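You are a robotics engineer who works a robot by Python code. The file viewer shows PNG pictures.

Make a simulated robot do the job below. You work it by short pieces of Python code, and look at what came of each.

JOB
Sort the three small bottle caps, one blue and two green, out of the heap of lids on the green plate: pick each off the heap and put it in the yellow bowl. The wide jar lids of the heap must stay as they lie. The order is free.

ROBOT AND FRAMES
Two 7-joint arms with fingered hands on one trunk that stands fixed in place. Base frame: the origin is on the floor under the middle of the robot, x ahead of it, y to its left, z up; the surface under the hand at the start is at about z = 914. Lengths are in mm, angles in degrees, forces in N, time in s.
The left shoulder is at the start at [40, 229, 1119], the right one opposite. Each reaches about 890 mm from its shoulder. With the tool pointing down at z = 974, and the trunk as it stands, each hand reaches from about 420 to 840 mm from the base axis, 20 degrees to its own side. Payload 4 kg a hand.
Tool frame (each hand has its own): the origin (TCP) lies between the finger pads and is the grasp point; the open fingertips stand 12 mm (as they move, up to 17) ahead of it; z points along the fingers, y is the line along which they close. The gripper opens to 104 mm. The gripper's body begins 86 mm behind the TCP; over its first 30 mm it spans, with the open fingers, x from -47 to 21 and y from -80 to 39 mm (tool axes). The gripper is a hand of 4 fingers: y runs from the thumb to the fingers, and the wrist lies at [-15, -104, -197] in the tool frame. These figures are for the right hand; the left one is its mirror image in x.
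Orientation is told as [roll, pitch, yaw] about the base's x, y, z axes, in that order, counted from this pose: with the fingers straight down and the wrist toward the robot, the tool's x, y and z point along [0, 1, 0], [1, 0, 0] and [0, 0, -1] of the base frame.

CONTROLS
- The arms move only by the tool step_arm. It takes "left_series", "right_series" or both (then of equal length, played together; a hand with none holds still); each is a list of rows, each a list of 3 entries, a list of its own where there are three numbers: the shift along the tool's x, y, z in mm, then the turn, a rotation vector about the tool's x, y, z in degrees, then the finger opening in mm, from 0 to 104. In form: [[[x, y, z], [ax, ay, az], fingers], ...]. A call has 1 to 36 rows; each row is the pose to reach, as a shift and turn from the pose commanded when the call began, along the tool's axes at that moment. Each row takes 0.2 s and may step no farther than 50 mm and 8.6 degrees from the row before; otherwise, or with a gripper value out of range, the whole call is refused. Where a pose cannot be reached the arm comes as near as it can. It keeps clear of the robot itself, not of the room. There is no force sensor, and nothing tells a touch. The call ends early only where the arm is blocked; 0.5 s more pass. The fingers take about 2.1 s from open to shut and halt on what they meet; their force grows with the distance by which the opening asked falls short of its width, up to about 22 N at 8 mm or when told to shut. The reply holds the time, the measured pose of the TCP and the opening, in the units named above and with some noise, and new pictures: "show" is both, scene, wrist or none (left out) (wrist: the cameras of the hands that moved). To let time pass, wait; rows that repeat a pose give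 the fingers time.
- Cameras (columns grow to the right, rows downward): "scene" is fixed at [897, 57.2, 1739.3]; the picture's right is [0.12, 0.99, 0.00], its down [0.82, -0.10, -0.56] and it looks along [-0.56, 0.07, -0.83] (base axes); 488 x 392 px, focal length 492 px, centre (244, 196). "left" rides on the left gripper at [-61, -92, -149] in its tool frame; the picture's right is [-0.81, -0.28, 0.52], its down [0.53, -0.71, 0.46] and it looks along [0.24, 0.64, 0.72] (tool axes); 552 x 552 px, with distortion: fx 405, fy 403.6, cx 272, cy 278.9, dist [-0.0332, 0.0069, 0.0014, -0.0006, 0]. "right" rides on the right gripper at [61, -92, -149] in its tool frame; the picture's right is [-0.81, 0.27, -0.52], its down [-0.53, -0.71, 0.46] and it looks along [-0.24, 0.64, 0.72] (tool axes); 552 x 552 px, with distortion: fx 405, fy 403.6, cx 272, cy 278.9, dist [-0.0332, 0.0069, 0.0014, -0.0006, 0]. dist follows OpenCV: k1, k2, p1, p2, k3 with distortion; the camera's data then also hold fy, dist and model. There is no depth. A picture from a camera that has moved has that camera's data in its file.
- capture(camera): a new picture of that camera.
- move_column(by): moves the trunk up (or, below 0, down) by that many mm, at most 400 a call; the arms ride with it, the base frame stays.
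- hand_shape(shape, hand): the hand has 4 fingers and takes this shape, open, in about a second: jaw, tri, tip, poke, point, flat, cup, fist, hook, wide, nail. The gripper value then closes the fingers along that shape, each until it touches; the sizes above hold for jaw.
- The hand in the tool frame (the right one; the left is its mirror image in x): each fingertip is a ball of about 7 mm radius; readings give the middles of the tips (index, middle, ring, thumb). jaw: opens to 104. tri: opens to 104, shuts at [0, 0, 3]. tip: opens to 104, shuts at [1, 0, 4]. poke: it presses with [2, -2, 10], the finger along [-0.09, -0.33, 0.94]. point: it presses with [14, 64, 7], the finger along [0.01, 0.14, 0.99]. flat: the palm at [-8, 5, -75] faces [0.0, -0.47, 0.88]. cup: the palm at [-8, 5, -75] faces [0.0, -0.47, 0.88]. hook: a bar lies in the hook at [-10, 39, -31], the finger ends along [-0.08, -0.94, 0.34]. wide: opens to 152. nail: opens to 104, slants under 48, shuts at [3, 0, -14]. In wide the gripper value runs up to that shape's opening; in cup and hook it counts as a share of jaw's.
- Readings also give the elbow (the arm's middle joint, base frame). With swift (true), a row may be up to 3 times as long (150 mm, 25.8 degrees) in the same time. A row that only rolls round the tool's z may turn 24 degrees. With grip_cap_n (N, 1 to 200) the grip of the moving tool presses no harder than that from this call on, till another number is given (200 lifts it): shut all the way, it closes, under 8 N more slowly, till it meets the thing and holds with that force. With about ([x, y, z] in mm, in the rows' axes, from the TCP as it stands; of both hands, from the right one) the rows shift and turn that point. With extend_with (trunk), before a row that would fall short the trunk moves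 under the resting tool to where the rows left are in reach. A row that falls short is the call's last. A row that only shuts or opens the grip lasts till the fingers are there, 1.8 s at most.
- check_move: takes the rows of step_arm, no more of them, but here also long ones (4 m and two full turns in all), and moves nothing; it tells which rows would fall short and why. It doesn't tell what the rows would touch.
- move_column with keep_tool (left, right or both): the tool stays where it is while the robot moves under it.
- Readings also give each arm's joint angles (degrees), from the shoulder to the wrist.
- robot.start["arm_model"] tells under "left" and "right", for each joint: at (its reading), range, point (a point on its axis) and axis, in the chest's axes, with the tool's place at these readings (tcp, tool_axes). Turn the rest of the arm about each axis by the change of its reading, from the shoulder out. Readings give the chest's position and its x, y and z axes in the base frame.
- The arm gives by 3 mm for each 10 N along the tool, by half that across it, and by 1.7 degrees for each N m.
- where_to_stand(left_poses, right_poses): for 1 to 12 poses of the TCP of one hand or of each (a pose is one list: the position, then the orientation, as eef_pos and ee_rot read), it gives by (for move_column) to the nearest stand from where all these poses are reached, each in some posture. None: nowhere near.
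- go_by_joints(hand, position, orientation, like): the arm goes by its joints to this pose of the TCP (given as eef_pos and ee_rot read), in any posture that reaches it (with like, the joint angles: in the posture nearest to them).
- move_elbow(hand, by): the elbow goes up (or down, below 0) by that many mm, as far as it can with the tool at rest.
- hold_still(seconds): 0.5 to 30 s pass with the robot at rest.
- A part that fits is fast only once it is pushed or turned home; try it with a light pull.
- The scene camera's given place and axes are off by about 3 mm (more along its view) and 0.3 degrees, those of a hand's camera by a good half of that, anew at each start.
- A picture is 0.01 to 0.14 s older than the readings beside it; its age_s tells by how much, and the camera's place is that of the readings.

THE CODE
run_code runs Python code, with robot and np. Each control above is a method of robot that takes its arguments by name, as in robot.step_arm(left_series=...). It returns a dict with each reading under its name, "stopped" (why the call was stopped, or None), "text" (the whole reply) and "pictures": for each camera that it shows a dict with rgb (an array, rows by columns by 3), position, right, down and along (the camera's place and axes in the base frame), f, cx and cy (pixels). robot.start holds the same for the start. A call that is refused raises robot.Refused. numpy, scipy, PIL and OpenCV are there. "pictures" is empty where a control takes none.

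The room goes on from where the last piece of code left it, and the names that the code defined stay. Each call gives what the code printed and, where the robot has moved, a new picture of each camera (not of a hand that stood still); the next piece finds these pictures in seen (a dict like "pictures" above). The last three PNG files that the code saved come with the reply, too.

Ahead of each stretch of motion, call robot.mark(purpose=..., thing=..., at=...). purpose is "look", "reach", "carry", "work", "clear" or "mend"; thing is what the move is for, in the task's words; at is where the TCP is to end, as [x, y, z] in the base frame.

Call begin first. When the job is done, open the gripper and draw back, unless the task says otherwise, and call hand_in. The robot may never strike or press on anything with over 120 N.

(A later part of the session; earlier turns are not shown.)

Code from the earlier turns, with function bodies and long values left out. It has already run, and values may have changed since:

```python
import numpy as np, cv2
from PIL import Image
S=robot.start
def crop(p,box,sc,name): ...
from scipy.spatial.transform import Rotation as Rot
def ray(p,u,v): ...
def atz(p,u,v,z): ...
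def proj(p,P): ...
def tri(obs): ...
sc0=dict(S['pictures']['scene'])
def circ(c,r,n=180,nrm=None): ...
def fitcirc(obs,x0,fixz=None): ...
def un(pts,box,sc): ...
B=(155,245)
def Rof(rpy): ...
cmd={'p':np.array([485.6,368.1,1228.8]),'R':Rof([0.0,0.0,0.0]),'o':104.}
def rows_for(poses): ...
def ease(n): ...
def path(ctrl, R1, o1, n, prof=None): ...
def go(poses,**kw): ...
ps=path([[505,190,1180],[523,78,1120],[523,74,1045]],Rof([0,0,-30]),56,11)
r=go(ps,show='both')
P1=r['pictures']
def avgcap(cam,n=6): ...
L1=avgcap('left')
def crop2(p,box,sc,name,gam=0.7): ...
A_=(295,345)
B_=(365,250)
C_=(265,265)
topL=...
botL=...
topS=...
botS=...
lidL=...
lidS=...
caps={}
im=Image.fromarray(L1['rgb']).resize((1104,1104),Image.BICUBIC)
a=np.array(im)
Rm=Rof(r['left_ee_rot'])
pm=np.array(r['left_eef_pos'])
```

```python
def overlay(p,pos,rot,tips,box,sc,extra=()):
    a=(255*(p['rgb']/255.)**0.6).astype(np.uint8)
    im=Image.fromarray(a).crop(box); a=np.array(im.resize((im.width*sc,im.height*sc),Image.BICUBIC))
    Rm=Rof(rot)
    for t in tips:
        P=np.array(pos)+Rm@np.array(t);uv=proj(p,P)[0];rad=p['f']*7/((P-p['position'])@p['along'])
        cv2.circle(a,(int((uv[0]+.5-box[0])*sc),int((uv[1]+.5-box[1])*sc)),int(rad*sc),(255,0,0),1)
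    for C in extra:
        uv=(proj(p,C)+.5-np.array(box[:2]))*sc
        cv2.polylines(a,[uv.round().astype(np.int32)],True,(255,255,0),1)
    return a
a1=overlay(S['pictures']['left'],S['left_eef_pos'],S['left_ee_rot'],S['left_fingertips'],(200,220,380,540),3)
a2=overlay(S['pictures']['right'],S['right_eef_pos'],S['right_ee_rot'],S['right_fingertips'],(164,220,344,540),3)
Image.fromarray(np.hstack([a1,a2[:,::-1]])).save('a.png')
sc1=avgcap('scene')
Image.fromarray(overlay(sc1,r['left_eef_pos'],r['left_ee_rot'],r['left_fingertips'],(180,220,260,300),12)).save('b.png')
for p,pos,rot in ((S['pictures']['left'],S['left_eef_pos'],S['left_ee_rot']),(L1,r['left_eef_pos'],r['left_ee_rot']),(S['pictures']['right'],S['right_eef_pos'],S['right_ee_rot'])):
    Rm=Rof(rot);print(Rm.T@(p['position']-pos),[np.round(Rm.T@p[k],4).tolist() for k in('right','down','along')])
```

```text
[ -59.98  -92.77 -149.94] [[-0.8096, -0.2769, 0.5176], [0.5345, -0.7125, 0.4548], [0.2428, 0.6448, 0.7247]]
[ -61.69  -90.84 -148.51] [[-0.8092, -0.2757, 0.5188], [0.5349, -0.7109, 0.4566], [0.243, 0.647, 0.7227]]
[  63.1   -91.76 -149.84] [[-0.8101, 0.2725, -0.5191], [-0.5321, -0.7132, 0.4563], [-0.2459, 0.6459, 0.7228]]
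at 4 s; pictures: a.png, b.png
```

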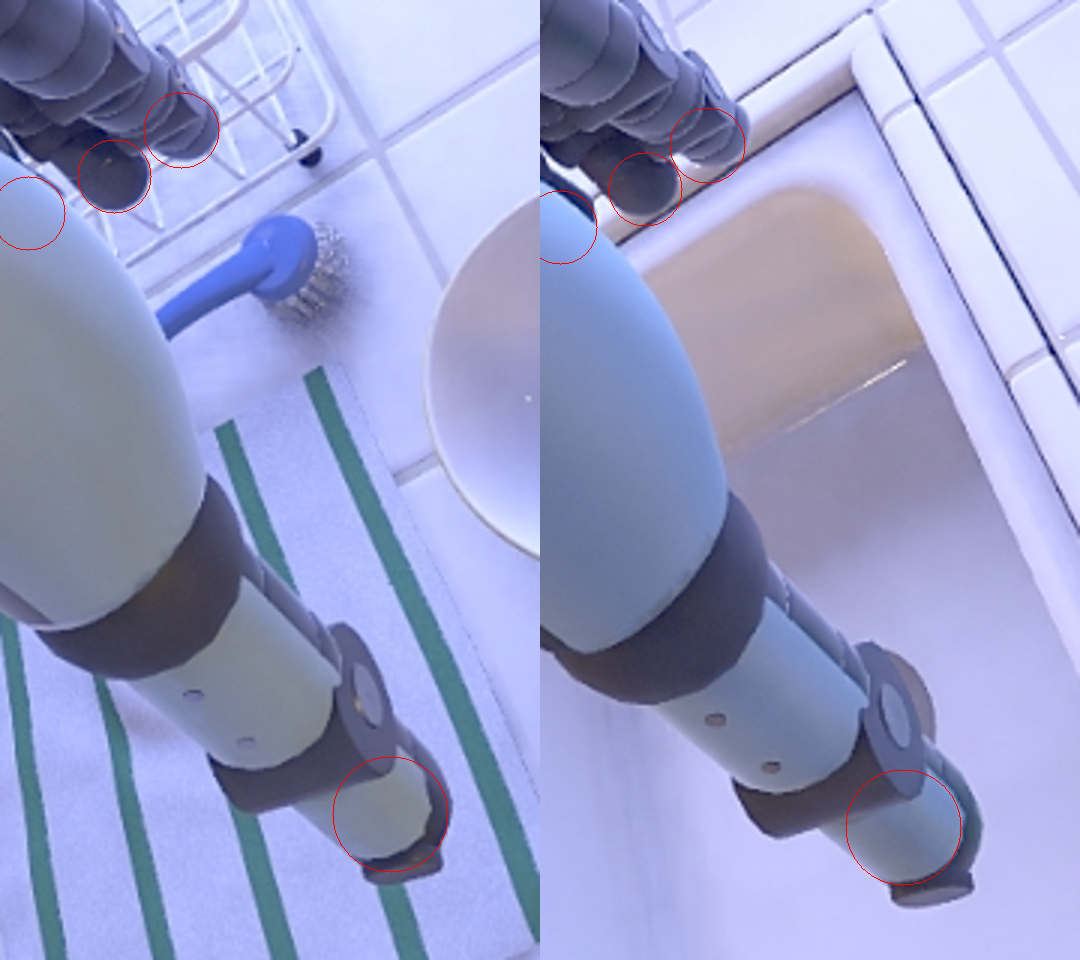

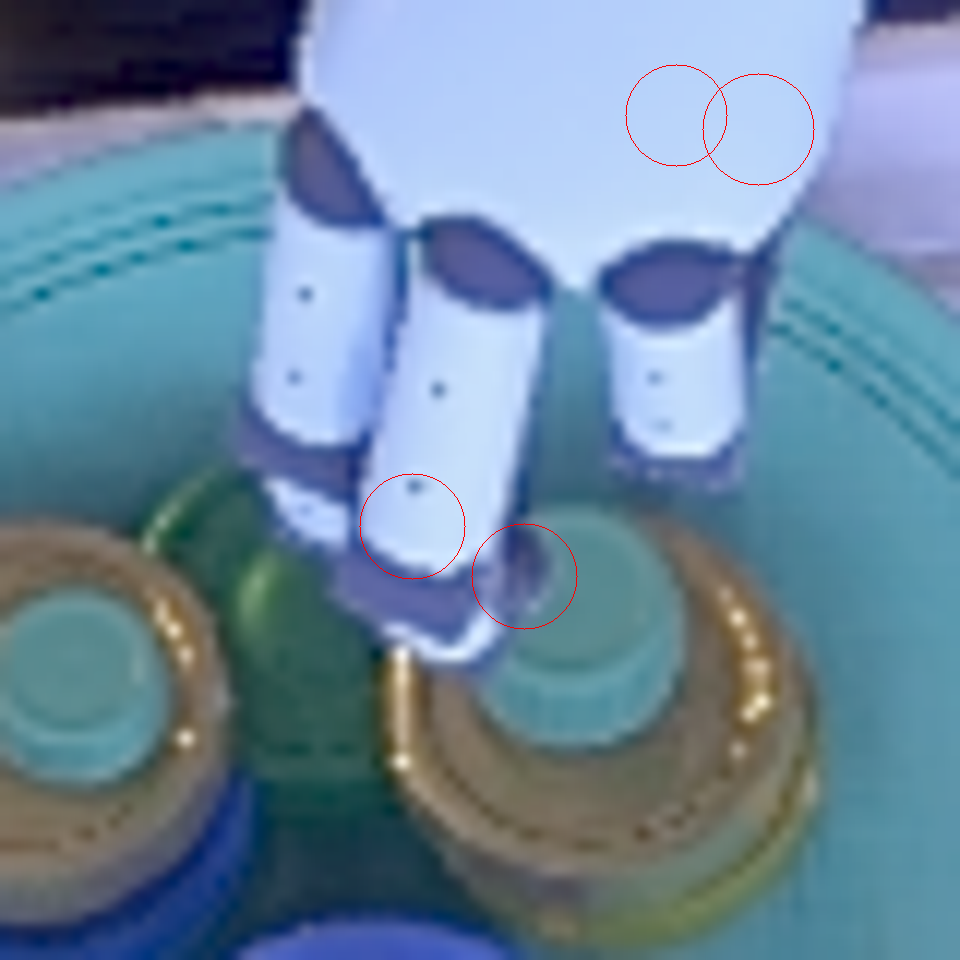

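```python
robot.mark(purpose='reach',thing='green bottle cap (nearest the bowl)',at=[525.5,73.6,967.5])
ps=path([[525.5,73.6,1010],[525.5,73.6,967.5]],Rof([0,0,-30]),46,5,prof=[0.2,0.5,0.76,0.93,1.0])
r=go(ps,show='both')
L2=avgcap('left',3)
MO=np.array([-60.3,-92.6,-149.7])
def tcp_cam(p,rot): return p['position']-Rof(rot)@MO
print(tcp_cam(L2,r['left_ee_rot']))
t=caps['g2']
Image.fromarray(overlay(L2,tcp_cam(L2,r['left_ee_rot']),r['left_ee_rot'],r['left_fingertips'],(220,270,420,480),5,[circ(t,t[3]),circ([t[0],t[1],952],15.5)])).save('a.png')
```

```text
stopped None
clock 5.6
left_eef_pos [524.3, 74.8, 968.9]
left_ee_rot [0.1, 0.0, -29.7]
left_opening 45.4
left_fingertips [[-8.2, 29.6, 4.4], [8.9, 29.7, 3.5], [24.5, -6.5, -55.2], [-0.3, -30.9, 3.7]]
left_joint angles [79.6, 39.2, -68.0, 116.8, 62.6, -80.5, 44.1]
left_elbow [324.5, 422.7, 1078.1]
cmd [525.5  73.6 967.5]
[524.24  74.43 966.71]
at 6 s; pictures: scene, left, a.png
```

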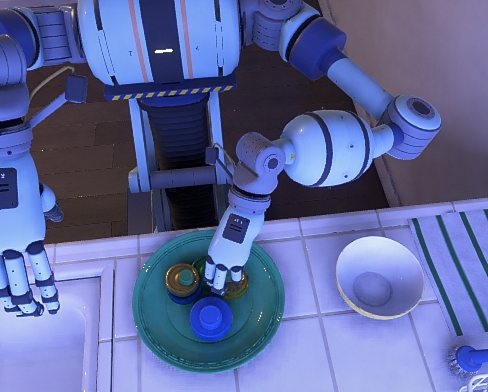

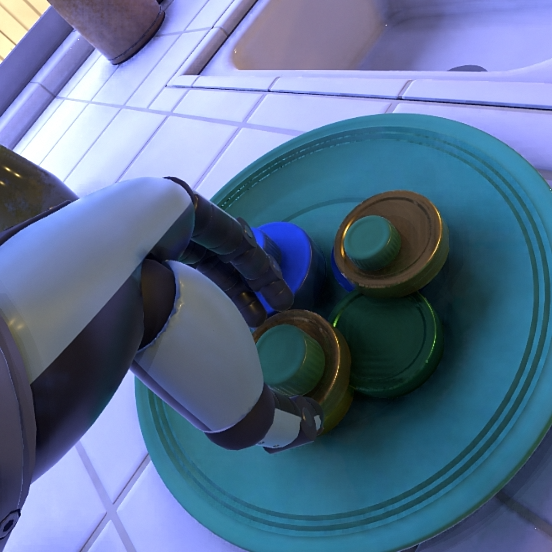

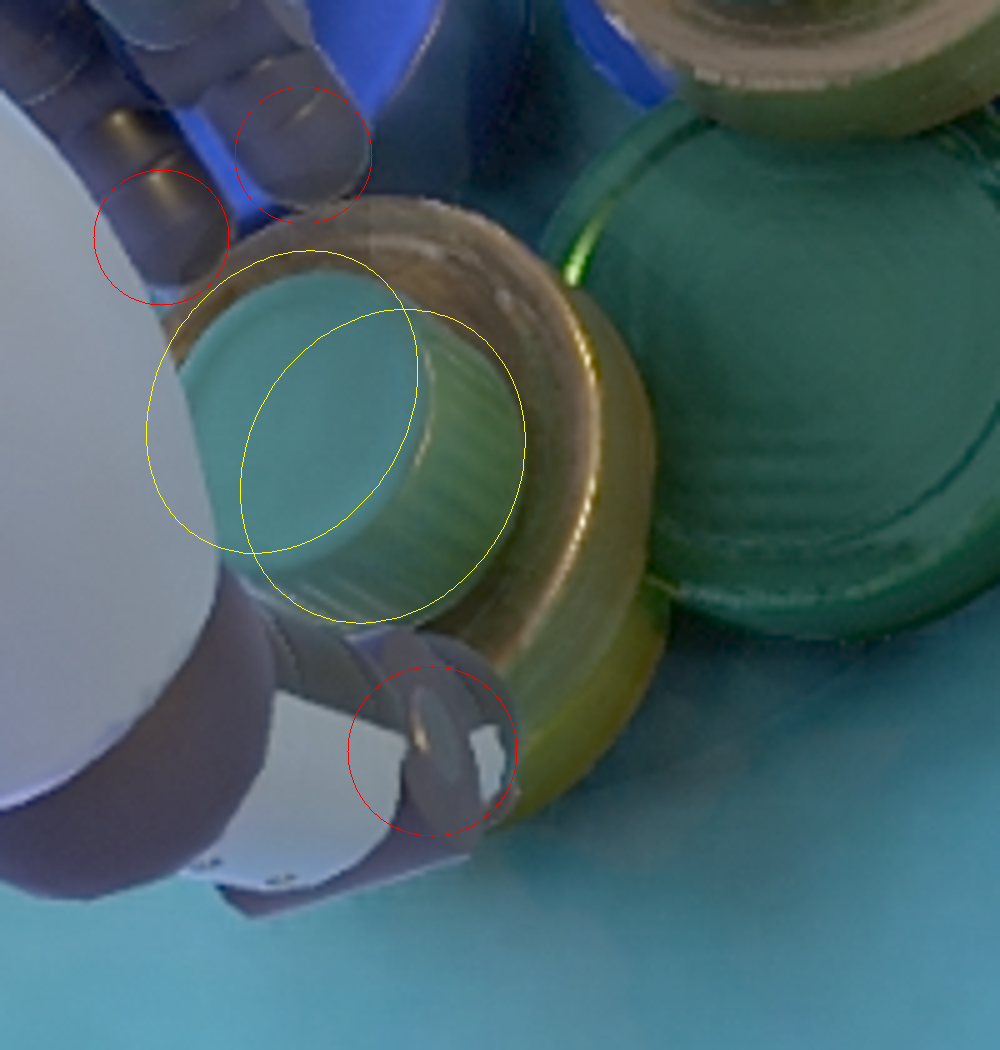

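```python
crop2(L2,(330,185,455,300),9,'a.png')
crop2(L2,(240,295,360,410),9,'b.png')
```

```text
at 6 s; pictures: a.png, b.png
```

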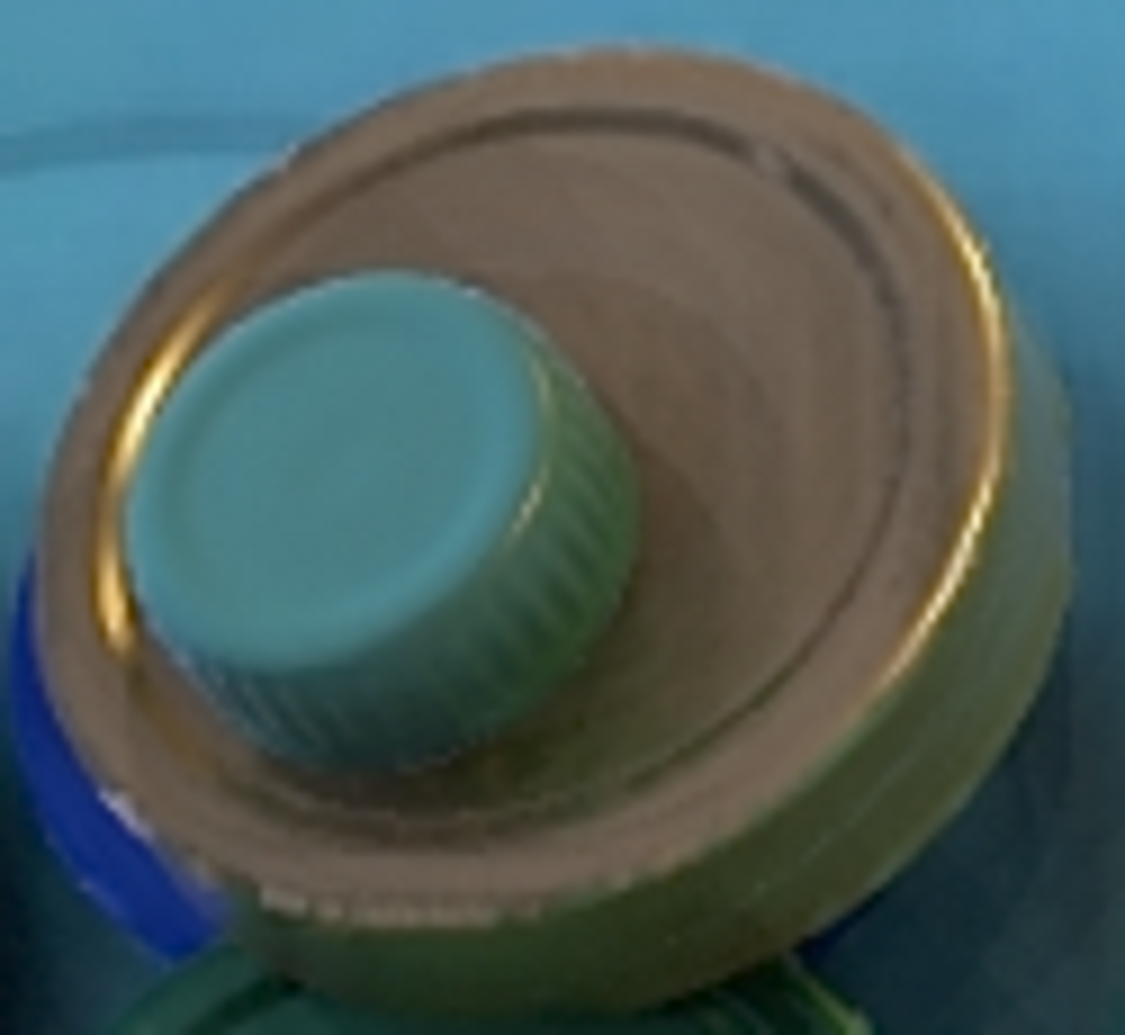

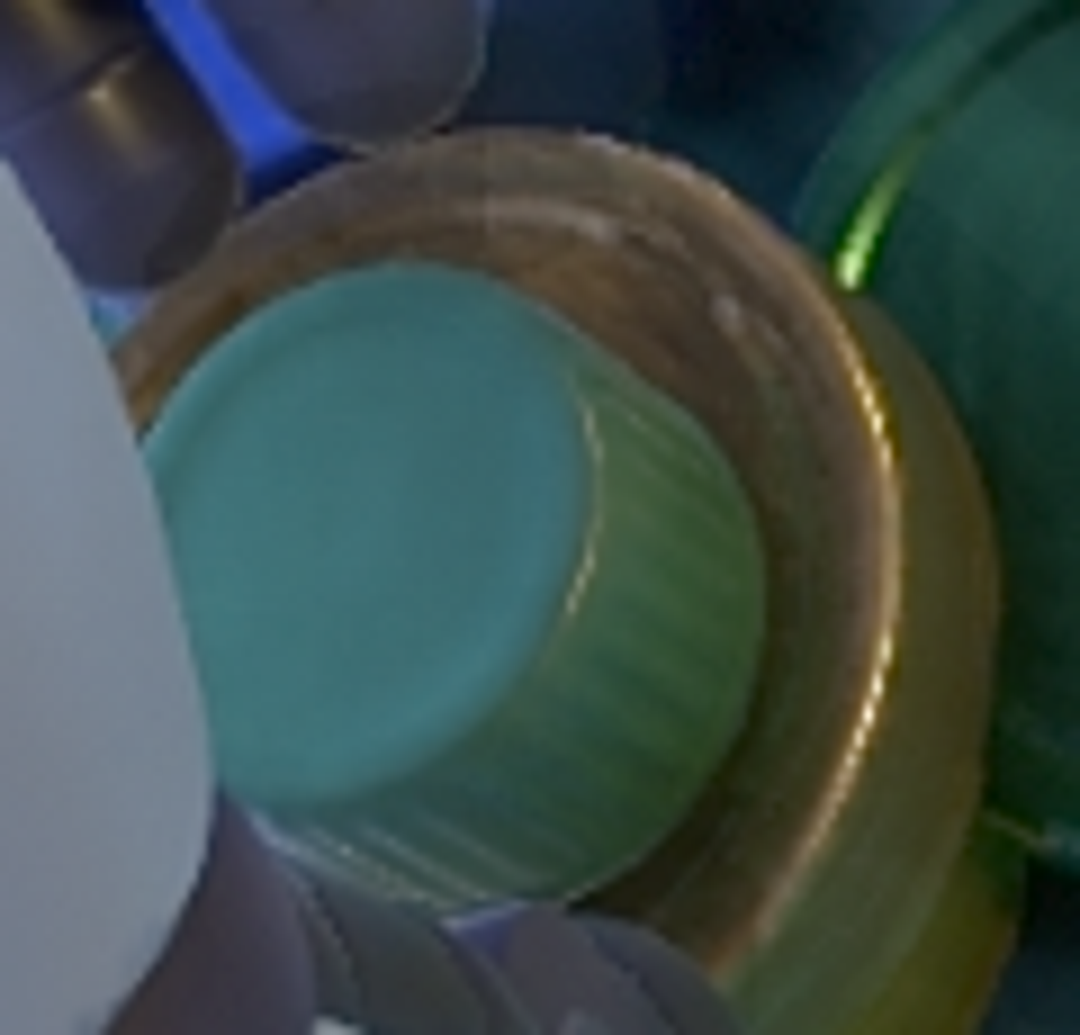

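```python
top2=dict(g1=un([(390,268),(250,315),(160,410),(127,520),(165,625),(270,672),(400,635),(510,535),(548,420),(510,315)],(330,185),9),
 g2=un([(410,260),(290,300),(160,420),(300,808),(430,755),(550,635),(598,480),(565,345),(490,278)],(240,295),9))
bot2=dict(g1=un([(620,430),(638,520),(600,630),(490,735),(360,774),(290,758)],(330,185),9),
 g2=un([(720,450),(763,560),(745,710),(660,840),(560,898)],(240,295),9))
lid2=dict(g1=un([(640,45),(400,95),(180,250),(45,500),(60,700),(430,925),(750,820),(960,560),(1005,360),(900,140)],(330,185),9),
 g2=un([(520,128),(300,185),(120,350),(700,180),(860,370),(900,560),(830,830)],(240,295),9))
for n in top2:
    for nm,a,b,s in (('top',topL,top2,topS),('bot',botL,bot2,botS),('lid',lidL,lid2,lidS)):
        print(n,nm,'hand',fitcirc([(L1,a[n]),(L2,b[n])],[525,40,960,15]),'L2+scene',fitcirc([(sc0,s[n]),(L2,b[n])],[525,40,960,15]),'all',fitcirc([(sc0,s[n]),(L1,a[n]),(L2,b[n])],[525,40,960,15]))
```

```text
g1 top hand (array([ 409. ,   51.7, 1140.6,   28.8]), np.float64(1.65)) L2+scene (array([524. ,   3.9, 962.2,  11.9]), np.float64(1.11)) all (array([524.8,   3.6, 962.4,  12. ]), np.float64(1.13))
g1 bot hand (array([25157.7, 39190. ,  1139.7, 46291. ]), np.float64(1.67)) L2+scene (array([ 507.3,   22.6, 1118.5,  105.4]), np.float64(0.87)) all (array([ 595. ,  353. , 1146.7,  339.2]), np.float64(2.89))
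g1 lid hand (array([528.4,  -6.9, 943.3,  29.1]), np.float64(0.56)) L2+scene (array([523.4,  -4.2, 950.8,  28. ]), np.float64(1.08)) all (array([523.9,  -4.5, 950.9,  28.1]), np.float64(1.03))
g2 top hand (array([  15843.5, -523009.1,    1150.9,  523304.6]), np.float64(2.05)) L2+scene (array([524.1,  73.7, 968.5,  13.8]), np.float64(0.48)) all (array([524.9,  73.6, 969. ,  14.1]), np.float64(0.89))
g2 bot hand (array([  11109.5, -224899.5,    1150.6,  225221.6]), np.float64(1.87)) L2+scene (array([ 513.2,   76.9, 1120.7,  102.4]), np.float64(1.06)) all (array([  529.6, -2916.9,  1159.9,  2987.1]), np.float64(3.57))
g2 lid hand (array([ 471.3,   71.4, 1062.9,   18.3]), np.float64(5.79)) L2+scene (array([531.7,  76.2, 948.9,  28.7]), np.float64(0.38)) all (array([532.2,  75.8, 949.3,  28.8]), np.float64(0.72))
at 6 s; pictures: none, as the robot has not moved
```

```python
r=go([(cmd['p'],cmd['R'],0.)],grip_cap_n=7,show='wrist')
crop2(r['pictures']['left'],(220,270,420,480),5,'a.png')
```

```text
stopped None
clock 6.9
left_eef_pos [524.3, 74.8, 969.4]
left_ee_rot [0.1, 0.0, -29.7]
left_opening 24.2
left_fingertips [[-9.1, 17.7, 3.6], [8.1, 18.2, 4.2], [24.6, -6.6, -56.4], [0.1, -22.7, 3.3]]
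left_joint angles [79.6, 39.2, -68.0, 116.8, 62.7, -80.6, 44.1]
left_elbow [324.5, 422.7, 1078.1]
cmd [525.5  73.6 967.5]
at 7 s; pictures: scene, left, a.png
```

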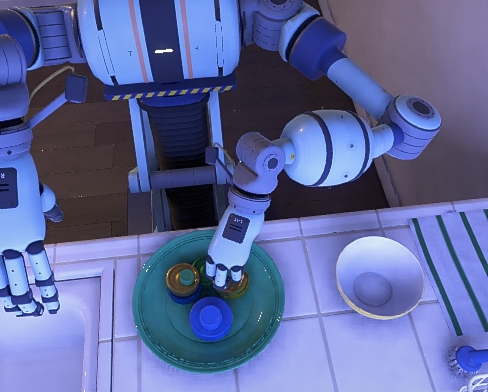

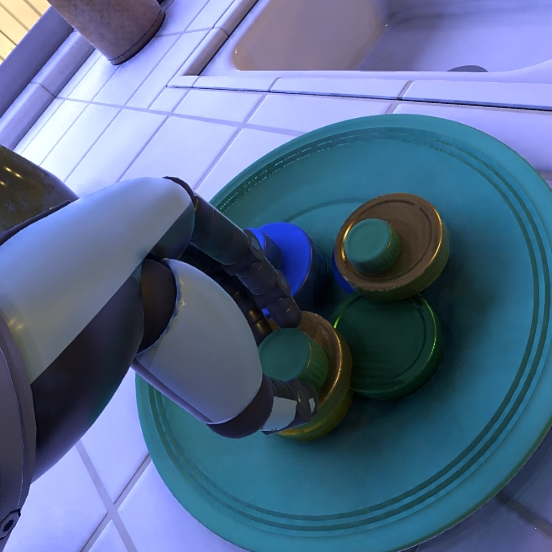

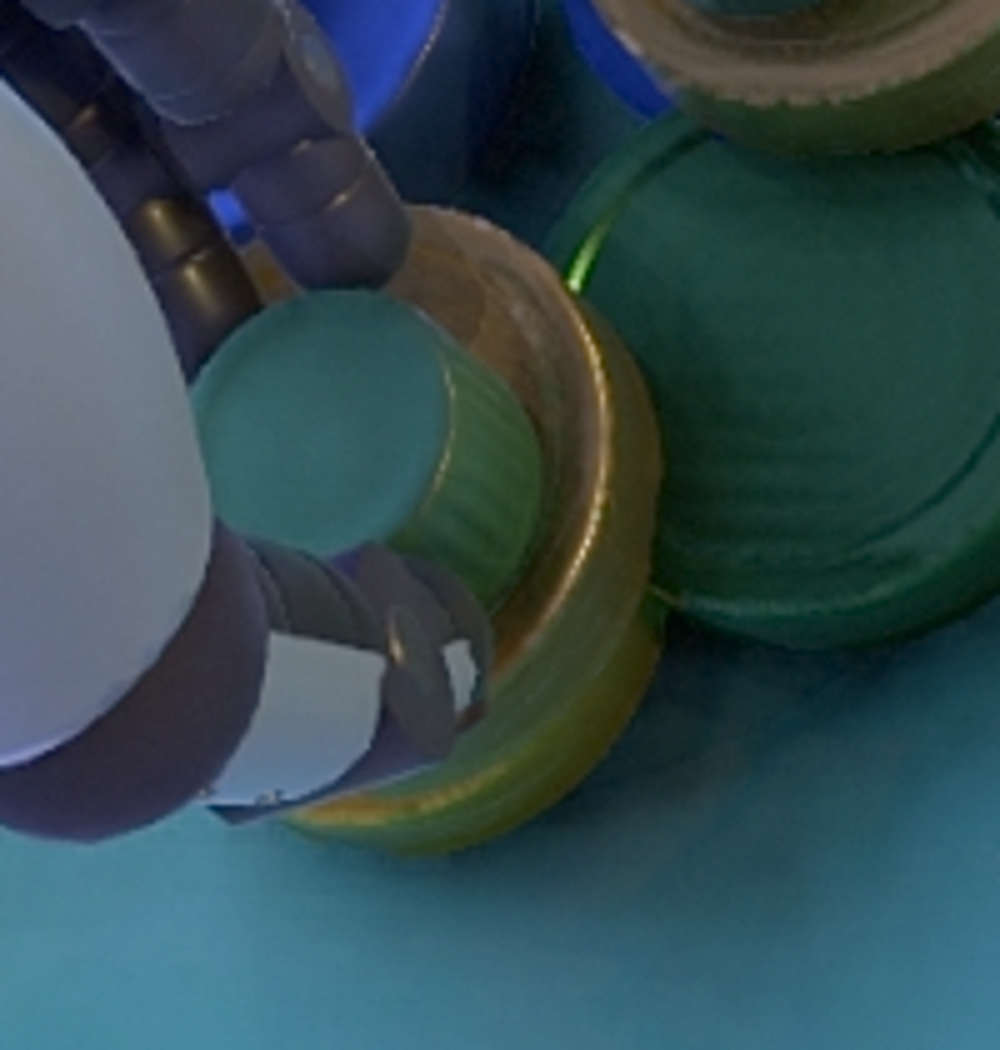

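```python
sc2=avgcap('scene',4)
Rm=cmd['R'];pm=np.array([524.5,74.2,967.5])
def onplane(p,u,v,xt,pm,Rm):
    o,d=ray(p,u,v);o=Rm.T@(o-pm);d=Rm.T@d
    return o+d*(xt-o[0])/d[0]
pm1=np.array([522.2,73.4,1043.5])
for n,(u,v),xt in (('ring pip',(680/12+179.5,470/12+219.5),28),('ring mcp',(675/12+179.5,285/12+219.5),28),('mid pip',(420/12+179.5,610/12+219.5),8),('mid mcp',(485/12+179.5,260/12+219.5),8)):
    print(n,[onplane(sc1,u,v,x,pm1,Rm) for x in (xt-4,xt,xt+4)])
crop2(sc2,(190,215,270,305),11,'a.png')
```

```text
ring pip [array([24.  , 12.1 ,  0.94]), array([ 28.  ,  20.69, -17.72]), array([ 32.  ,  29.27, -36.38])]
ring mcp [array([ 24.  ,  12.  , -49.28]), array([ 28.  ,  20.59, -66.6 ]), array([ 32.  ,  29.18, -83.91])]
mid pip [array([  4.  ,  48.64, -10.93]), array([  8.  ,  55.34, -27.11]), array([ 12.  ,  62.05, -43.28])]
mid mcp [array([  4.  ,  23.85, -61.29]), array([  8.  ,  31.14, -76.28]), array([ 12.  ,  38.43, -91.26])]
at 7 s; pictures: a.png
```

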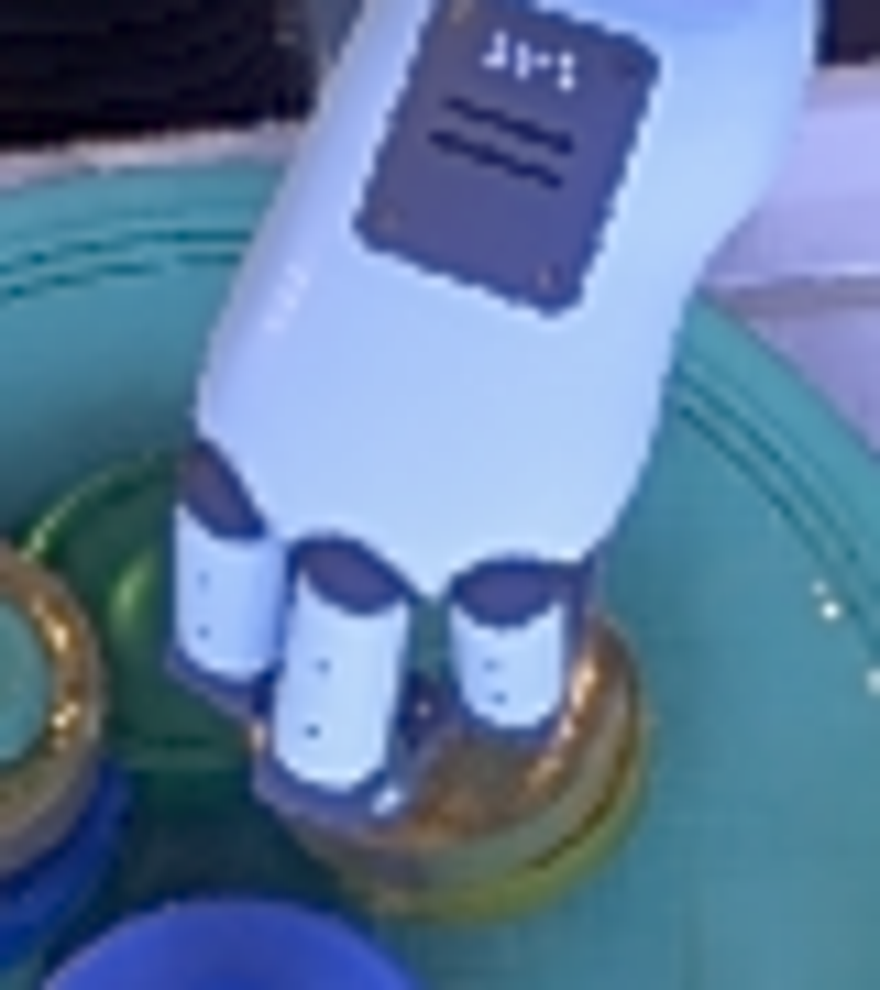

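```python
bowl=np.array([574.5,326.7]);ex=cmd['R'][:2,0].copy();ey=cmd['R'][:2,1].copy()
d1=bowl+14*ex-2*ey
robot.mark(purpose='carry',thing='green bottle cap, to the yellow bowl',at=[float(d1[0]),float(d1[1]),946])
p0=cmd['p'].copy()
def bez_check(ps):
    print(np.array([p for p,_,_ in ps]).round(0).tolist()); P=np.array([cmd['p']]+[p for p,_,_ in ps]); print(np.linalg.norm(np.diff(P,axis=0),axis=1).round(0))
prof=np.cumsum([6,14,24,34,42,44,44,44,42,36,26,14]);prof=prof/prof[-1]
ps=path([[p0[0],p0[1],1050],[p0[0],p0[1],1060],[d1[0],d1[1],1075],[d1[0],d1[1],1060],[d1[0],d1[1],1000]],cmd['R'],0.,12,prof=prof)
bez_check(ps)
r=go(ps,show='both')
L3=avgcap('left',3)
Image.fromarray(overlay(L3,tcp_cam(L3,r['left_ee_rot']),r['left_ee_rot'],r['left_fingertips'],(150,220,450,552),3,[circ([574.5,326.7,985],73.4),circ([574.5,326.7,927],33.8)])).save('a.png')
```

```text
[[526.0, 74.0, 973.0], [526.0, 74.0, 987.0], [526.0, 78.0, 1010.0], [531.0, 99.0, 1034.0], [538.0, 137.0, 1049.0], [547.0, 178.0, 1056.0], [555.0, 220.0, 1059.0], [564.0, 262.0, 1058.0], [572.0, 301.0, 1053.0], [578.0, 331.0, 1037.0], [580.0, 340.0, 1014.0], [580.0, 340.0, 1000.0]]
[ 6. 14. 23. 32. 41. 43. 43. 43. 41. 35. 25. 14.]
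stopped None
clock 9.7
left_eef_pos [578.8, 343.0, 999.2]
left_ee_rot [0.1, 0.0, -29.7]
left_opening 23.7
left_fingertips [[-9.1, 16.6, 3.5], [8.1, 18.2, 4.2], [24.7, -4.3, -65.3], [0.5, -21.6, 3.5]]
left_joint angles [76.0, 65.1, -57.0, 97.6, 86.0, -73.1, 0.2]
left_elbow [205.1, 530.3, 1093.8]
cmd [ 579.8  339.8 1000. ]
at 10 s; pictures: scene, left, a.png
```

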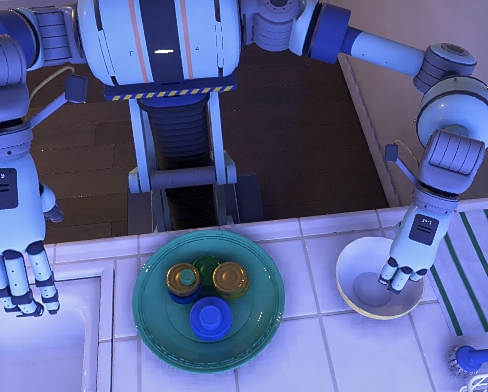

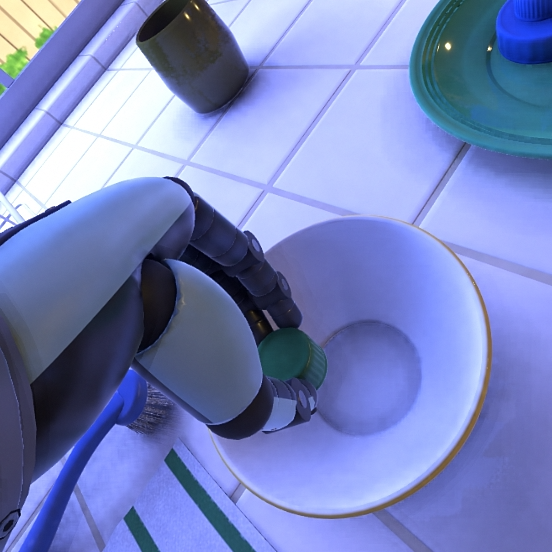

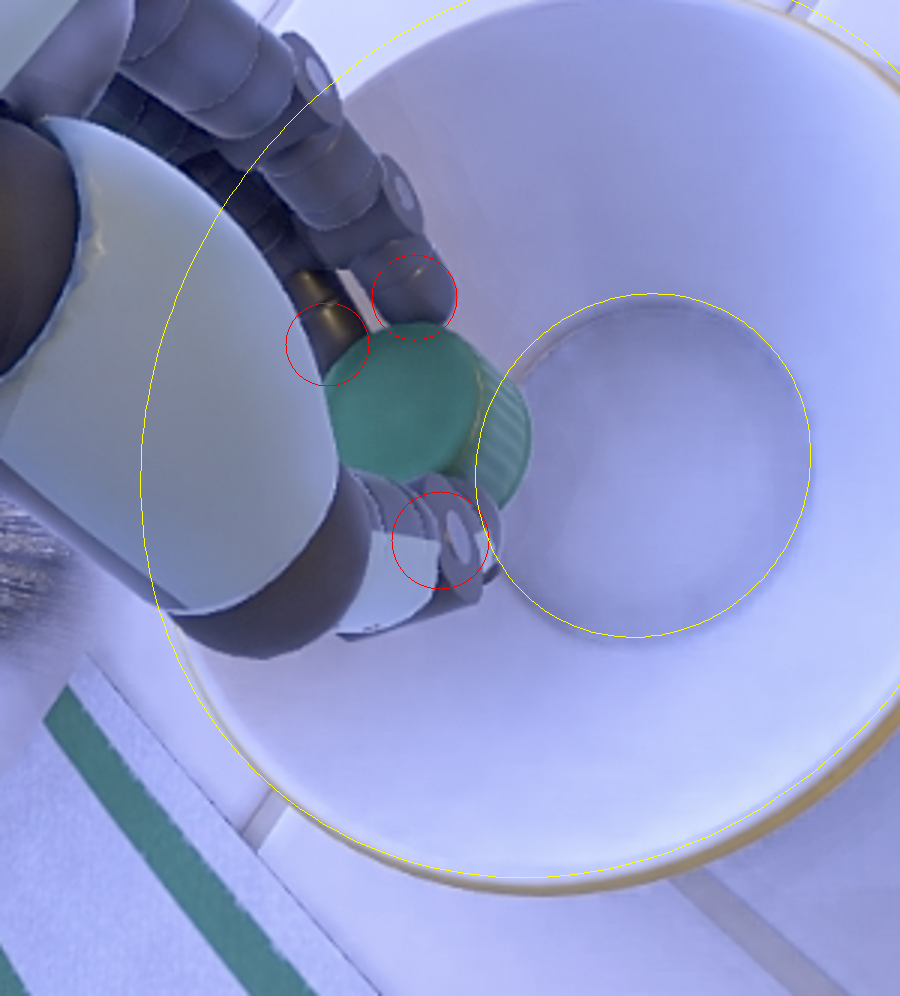

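```python
ps=path([[d1[0],d1[1]-1.5,945]],cmd['R'],0.,4,prof=[0.3,0.66,0.9,1.0])
r=go(ps)
robot.mark(purpose='clear',thing='green bottle cap, let go in the yellow bowl',at=[float(cmd['p'][0]),float(cmd['p'][1]),945])
r=go([(cmd['p'],cmd['R'],40.)],show='wrist')
crop2(r['pictures']['left'],(220,270,420,480),5,'a.png',1.0)
```

```text
stopped None
clock 10.8
left_eef_pos [577.9, 340.6, 944.0]
left_ee_rot [0.1, 0.0, -29.7]
left_opening 23.7
left_fingertips [[-9.1, 16.6, 3.5], [8.1, 18.2, 4.2], [24.7, -4.3, -65.3], [0.5, -21.6, 3.5]]
left_joint angles [69.1, 66.2, -58.5, 99.5, 82.9, -65.7, 0.5]
left_elbow [200.1, 533.9, 1079.4]
cmd [579.8 338.3 945. ]
stopped None
clock 12.3
left_eef_pos [577.7, 340.4, 944.5]
left_ee_rot [0.1, 0.0, -29.7]
left_opening 39.8
left_fingertips [[-8.0, 27.3, 4.5], [7.5, 26.8, 4.3], [25.3, -7.4, -56.5], [-0.7, -28.7, 3.1]]
left_joint angles [69.1, 66.2, -58.5, 99.5, 82.9, -65.7, 0.5]
left_elbow [200.1, 533.9, 1079.4]
cmd [579.8 338.3 945. ]
at 12 s; pictures: scene, left, a.png
```

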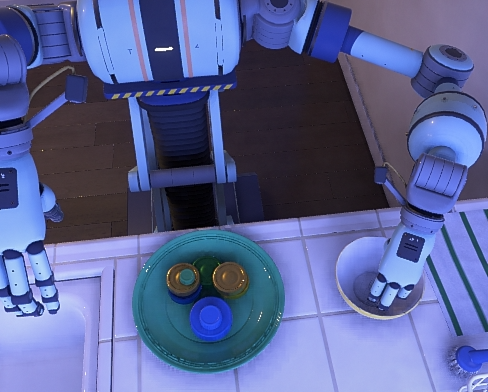

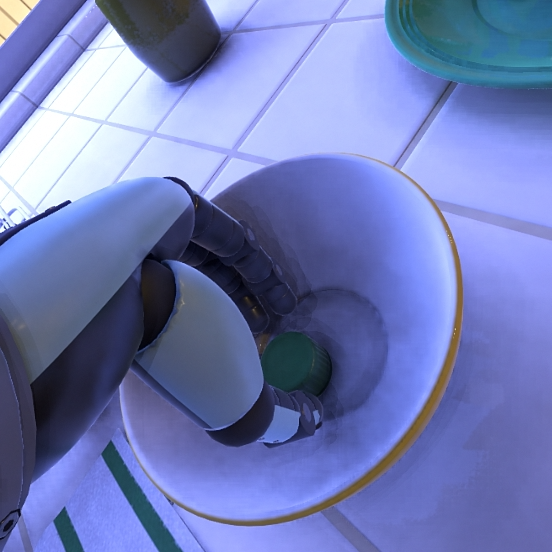

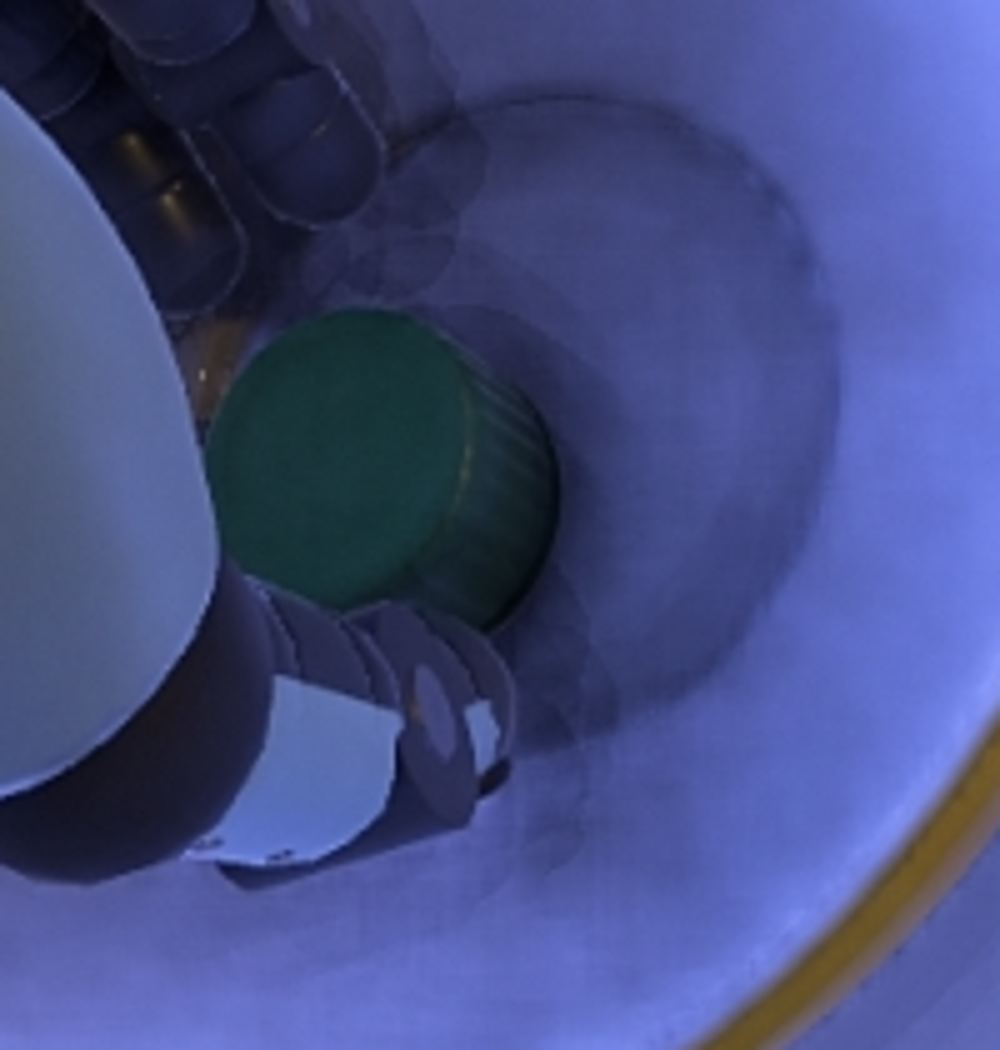

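```python
tb=np.array([599.6,37.0,954.8])
p0=cmd['p'].copy()
Rb=Rof([0,0,-12])
def pathL(ctrl,R1,o1,steps,win=(0.2,0.85)):
    prof=np.cumsum(steps);prof=prof/prof[-1]
    ps=path(ctrl,R1,o1,len(prof),prof=prof)
    rv=Rot.from_matrix(cmd['R'].T@R1).as_rotvec();out=[]
    for (p,_,_),e in zip(ps,prof):
        w=np.clip((e-win[0])/(win[1]-win[0]),0,1);w=w*w*(3-2*w)
        out.append((p,cmd['R']@Rot.from_rotvec(rv*w).as_matrix(),cmd['o']+(o1-cmd['o'])*w))
    return out
ps=pathL([[p0[0],p0[1],1050],[p0[0],p0[1],1060],[p0[0],p0[1],1060],[tb[0],tb[1],1060],[tb[0],tb[1],1050],[tb[0],tb[1],1040],[tb[0],tb[1],1030],tb],Rb,53.,[12,26,36,42,45,45,45,45,42,36,28,20,14,9,4],win=(0.15,0.75))
bez_check(ps)
print(robot.check_move(left_series=rows_for(ps))['text'])
```

```text
[[580.0, 338.0, 957.0], [580.0, 338.0, 984.0], [580.0, 334.0, 1020.0], [582.0, 302.0, 1046.0], [585.0, 256.0, 1053.0], [588.0, 210.0, 1055.0], [591.0, 164.0, 1054.0], [594.0, 118.0, 1052.0], [597.0, 76.0, 1046.0], [599.0, 43.0, 1031.0], [600.0, 37.0, 1003.0], [600.0, 37.0, 982.0], [600.0, 37.0, 968.0], [600.0, 37.0, 959.0], [600.0, 37.0, 955.0]]
[12. 27. 37. 41. 46. 46. 46. 46. 43. 36. 28. 20. 14.  9.  4.]
every row is in reach
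left fingertips at the last pose, as now bent (base frame): [[623.0, 25.0, 949.0], [626.0, 41.0, 950.0], [597.0, 65.0, 1010.0], [570.0, 45.0, 951.0]]
at 12 s; pictures: scene
```

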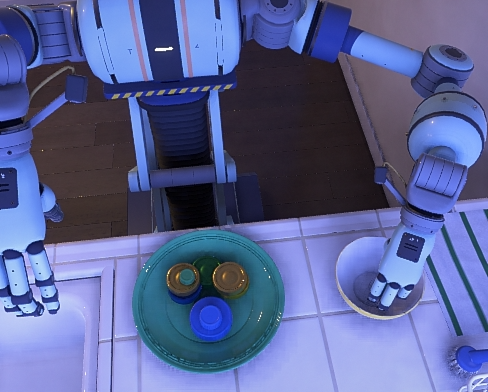

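```python
robot.mark(purpose='reach',thing='blue bottle cap',at=tb.tolist())
r=go(ps,show='both')
L4=avgcap('left',3)
print(tcp_cam(L4,r['left_ee_rot']))
t=caps['b']
Image.fromarray(overlay(L4,tcp_cam(L4,r['left_ee_rot']),r['left_ee_rot'],r['left_fingertips'],(220,270,420,480),5,[circ(t,t[3]),circ([t[0],t[1],941],18.5)])).save('a.png')
sc3=avgcap('scene',4);crop2(sc3,(325,225,435,330),8,'b.png',1.0)
```

```text
stopped None
clock 15.7
left_eef_pos [598.9, 39.4, 955.0]
left_ee_rot [0.3, 0.2, -12.0]
left_opening 52.2
left_fingertips [[-8.7, 34.0, 4.1], [8.1, 32.8, 3.6], [25.2, -7.3, -56.0], [-0.2, -33.7, 3.3]]
left_joint angles [81.9, 26.4, -73.3, 99.7, 52.8, -84.2, 57.0]
left_elbow [359.7, 356.7, 1085.5]
cmd [599.6  37.  954.8]
[600.57  38.5  954.5 ]
at 16 s; pictures: scene, left, a.png, b.png
```

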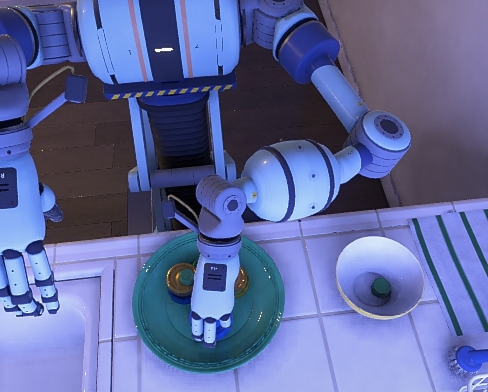

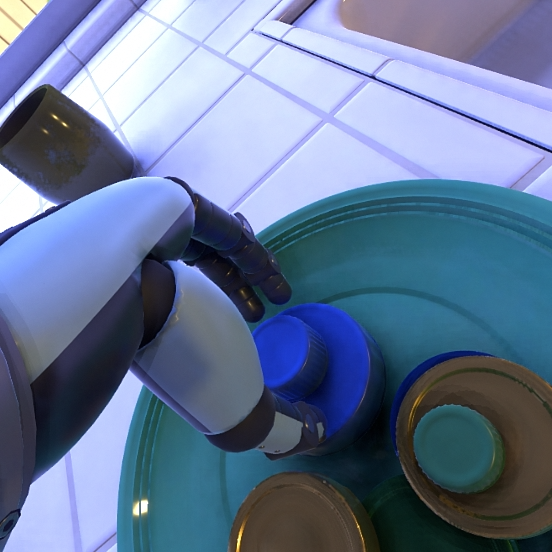

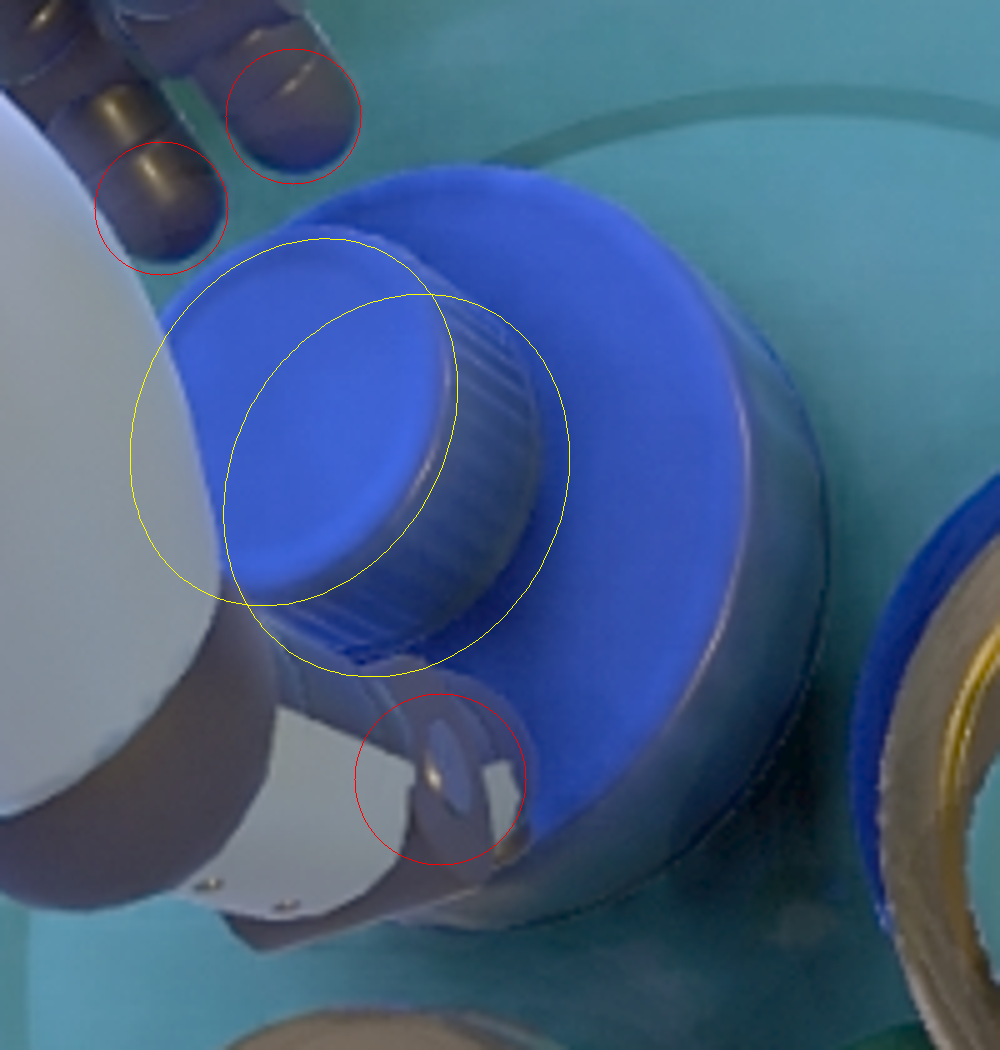

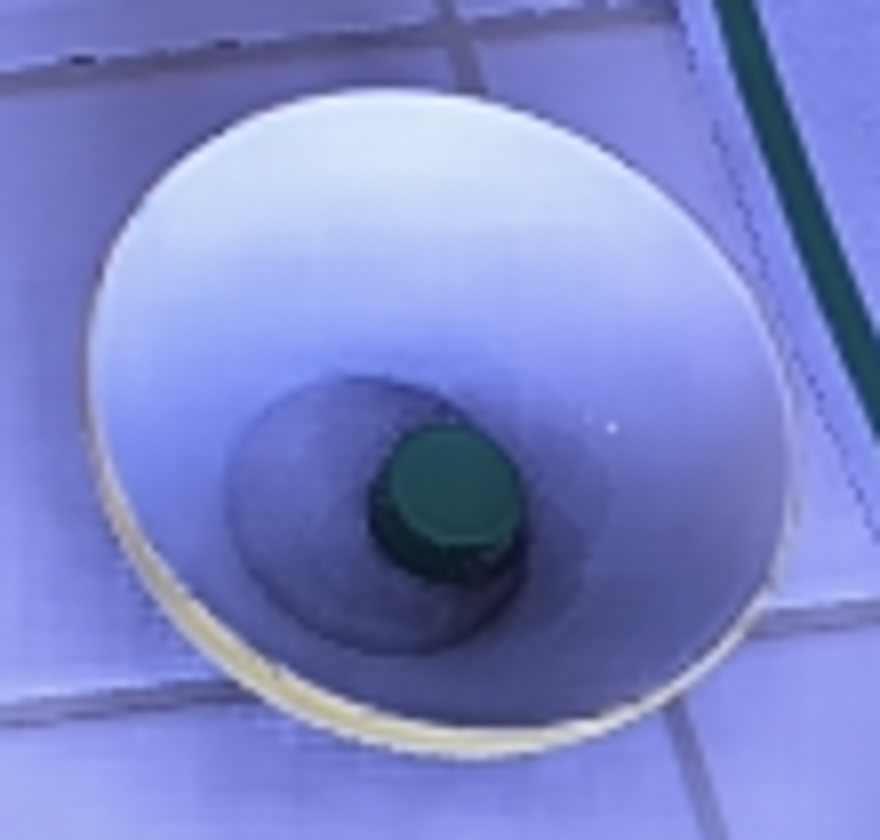

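```python
r=go([(cmd['p'],cmd['R'],0.)],grip_cap_n=7,show='wrist')
crop2(r['pictures']['left'],(220,270,420,480),5,'a.png')
crop2(L4,(400,390,520,505),9,'b.png')
```

```text
stopped None
clock 17.2
left_eef_pos [598.9, 39.5, 955.3]
left_ee_rot [0.3, 0.2, -12.0]
left_opening 32.3
left_fingertips [[-8.2, 22.8, 4.2], [9.0, 22.9, 4.9], [24.8, -6.9, -57.1], [0.3, -24.9, 2.4]]
left_joint angles [82.0, 26.4, -73.2, 99.7, 52.9, -84.2, 57.0]
left_elbow [360.2, 355.8, 1084.3]
cmd [599.6  37.  954.8]
at 17 s; pictures: scene, left, a.png, b.png
```

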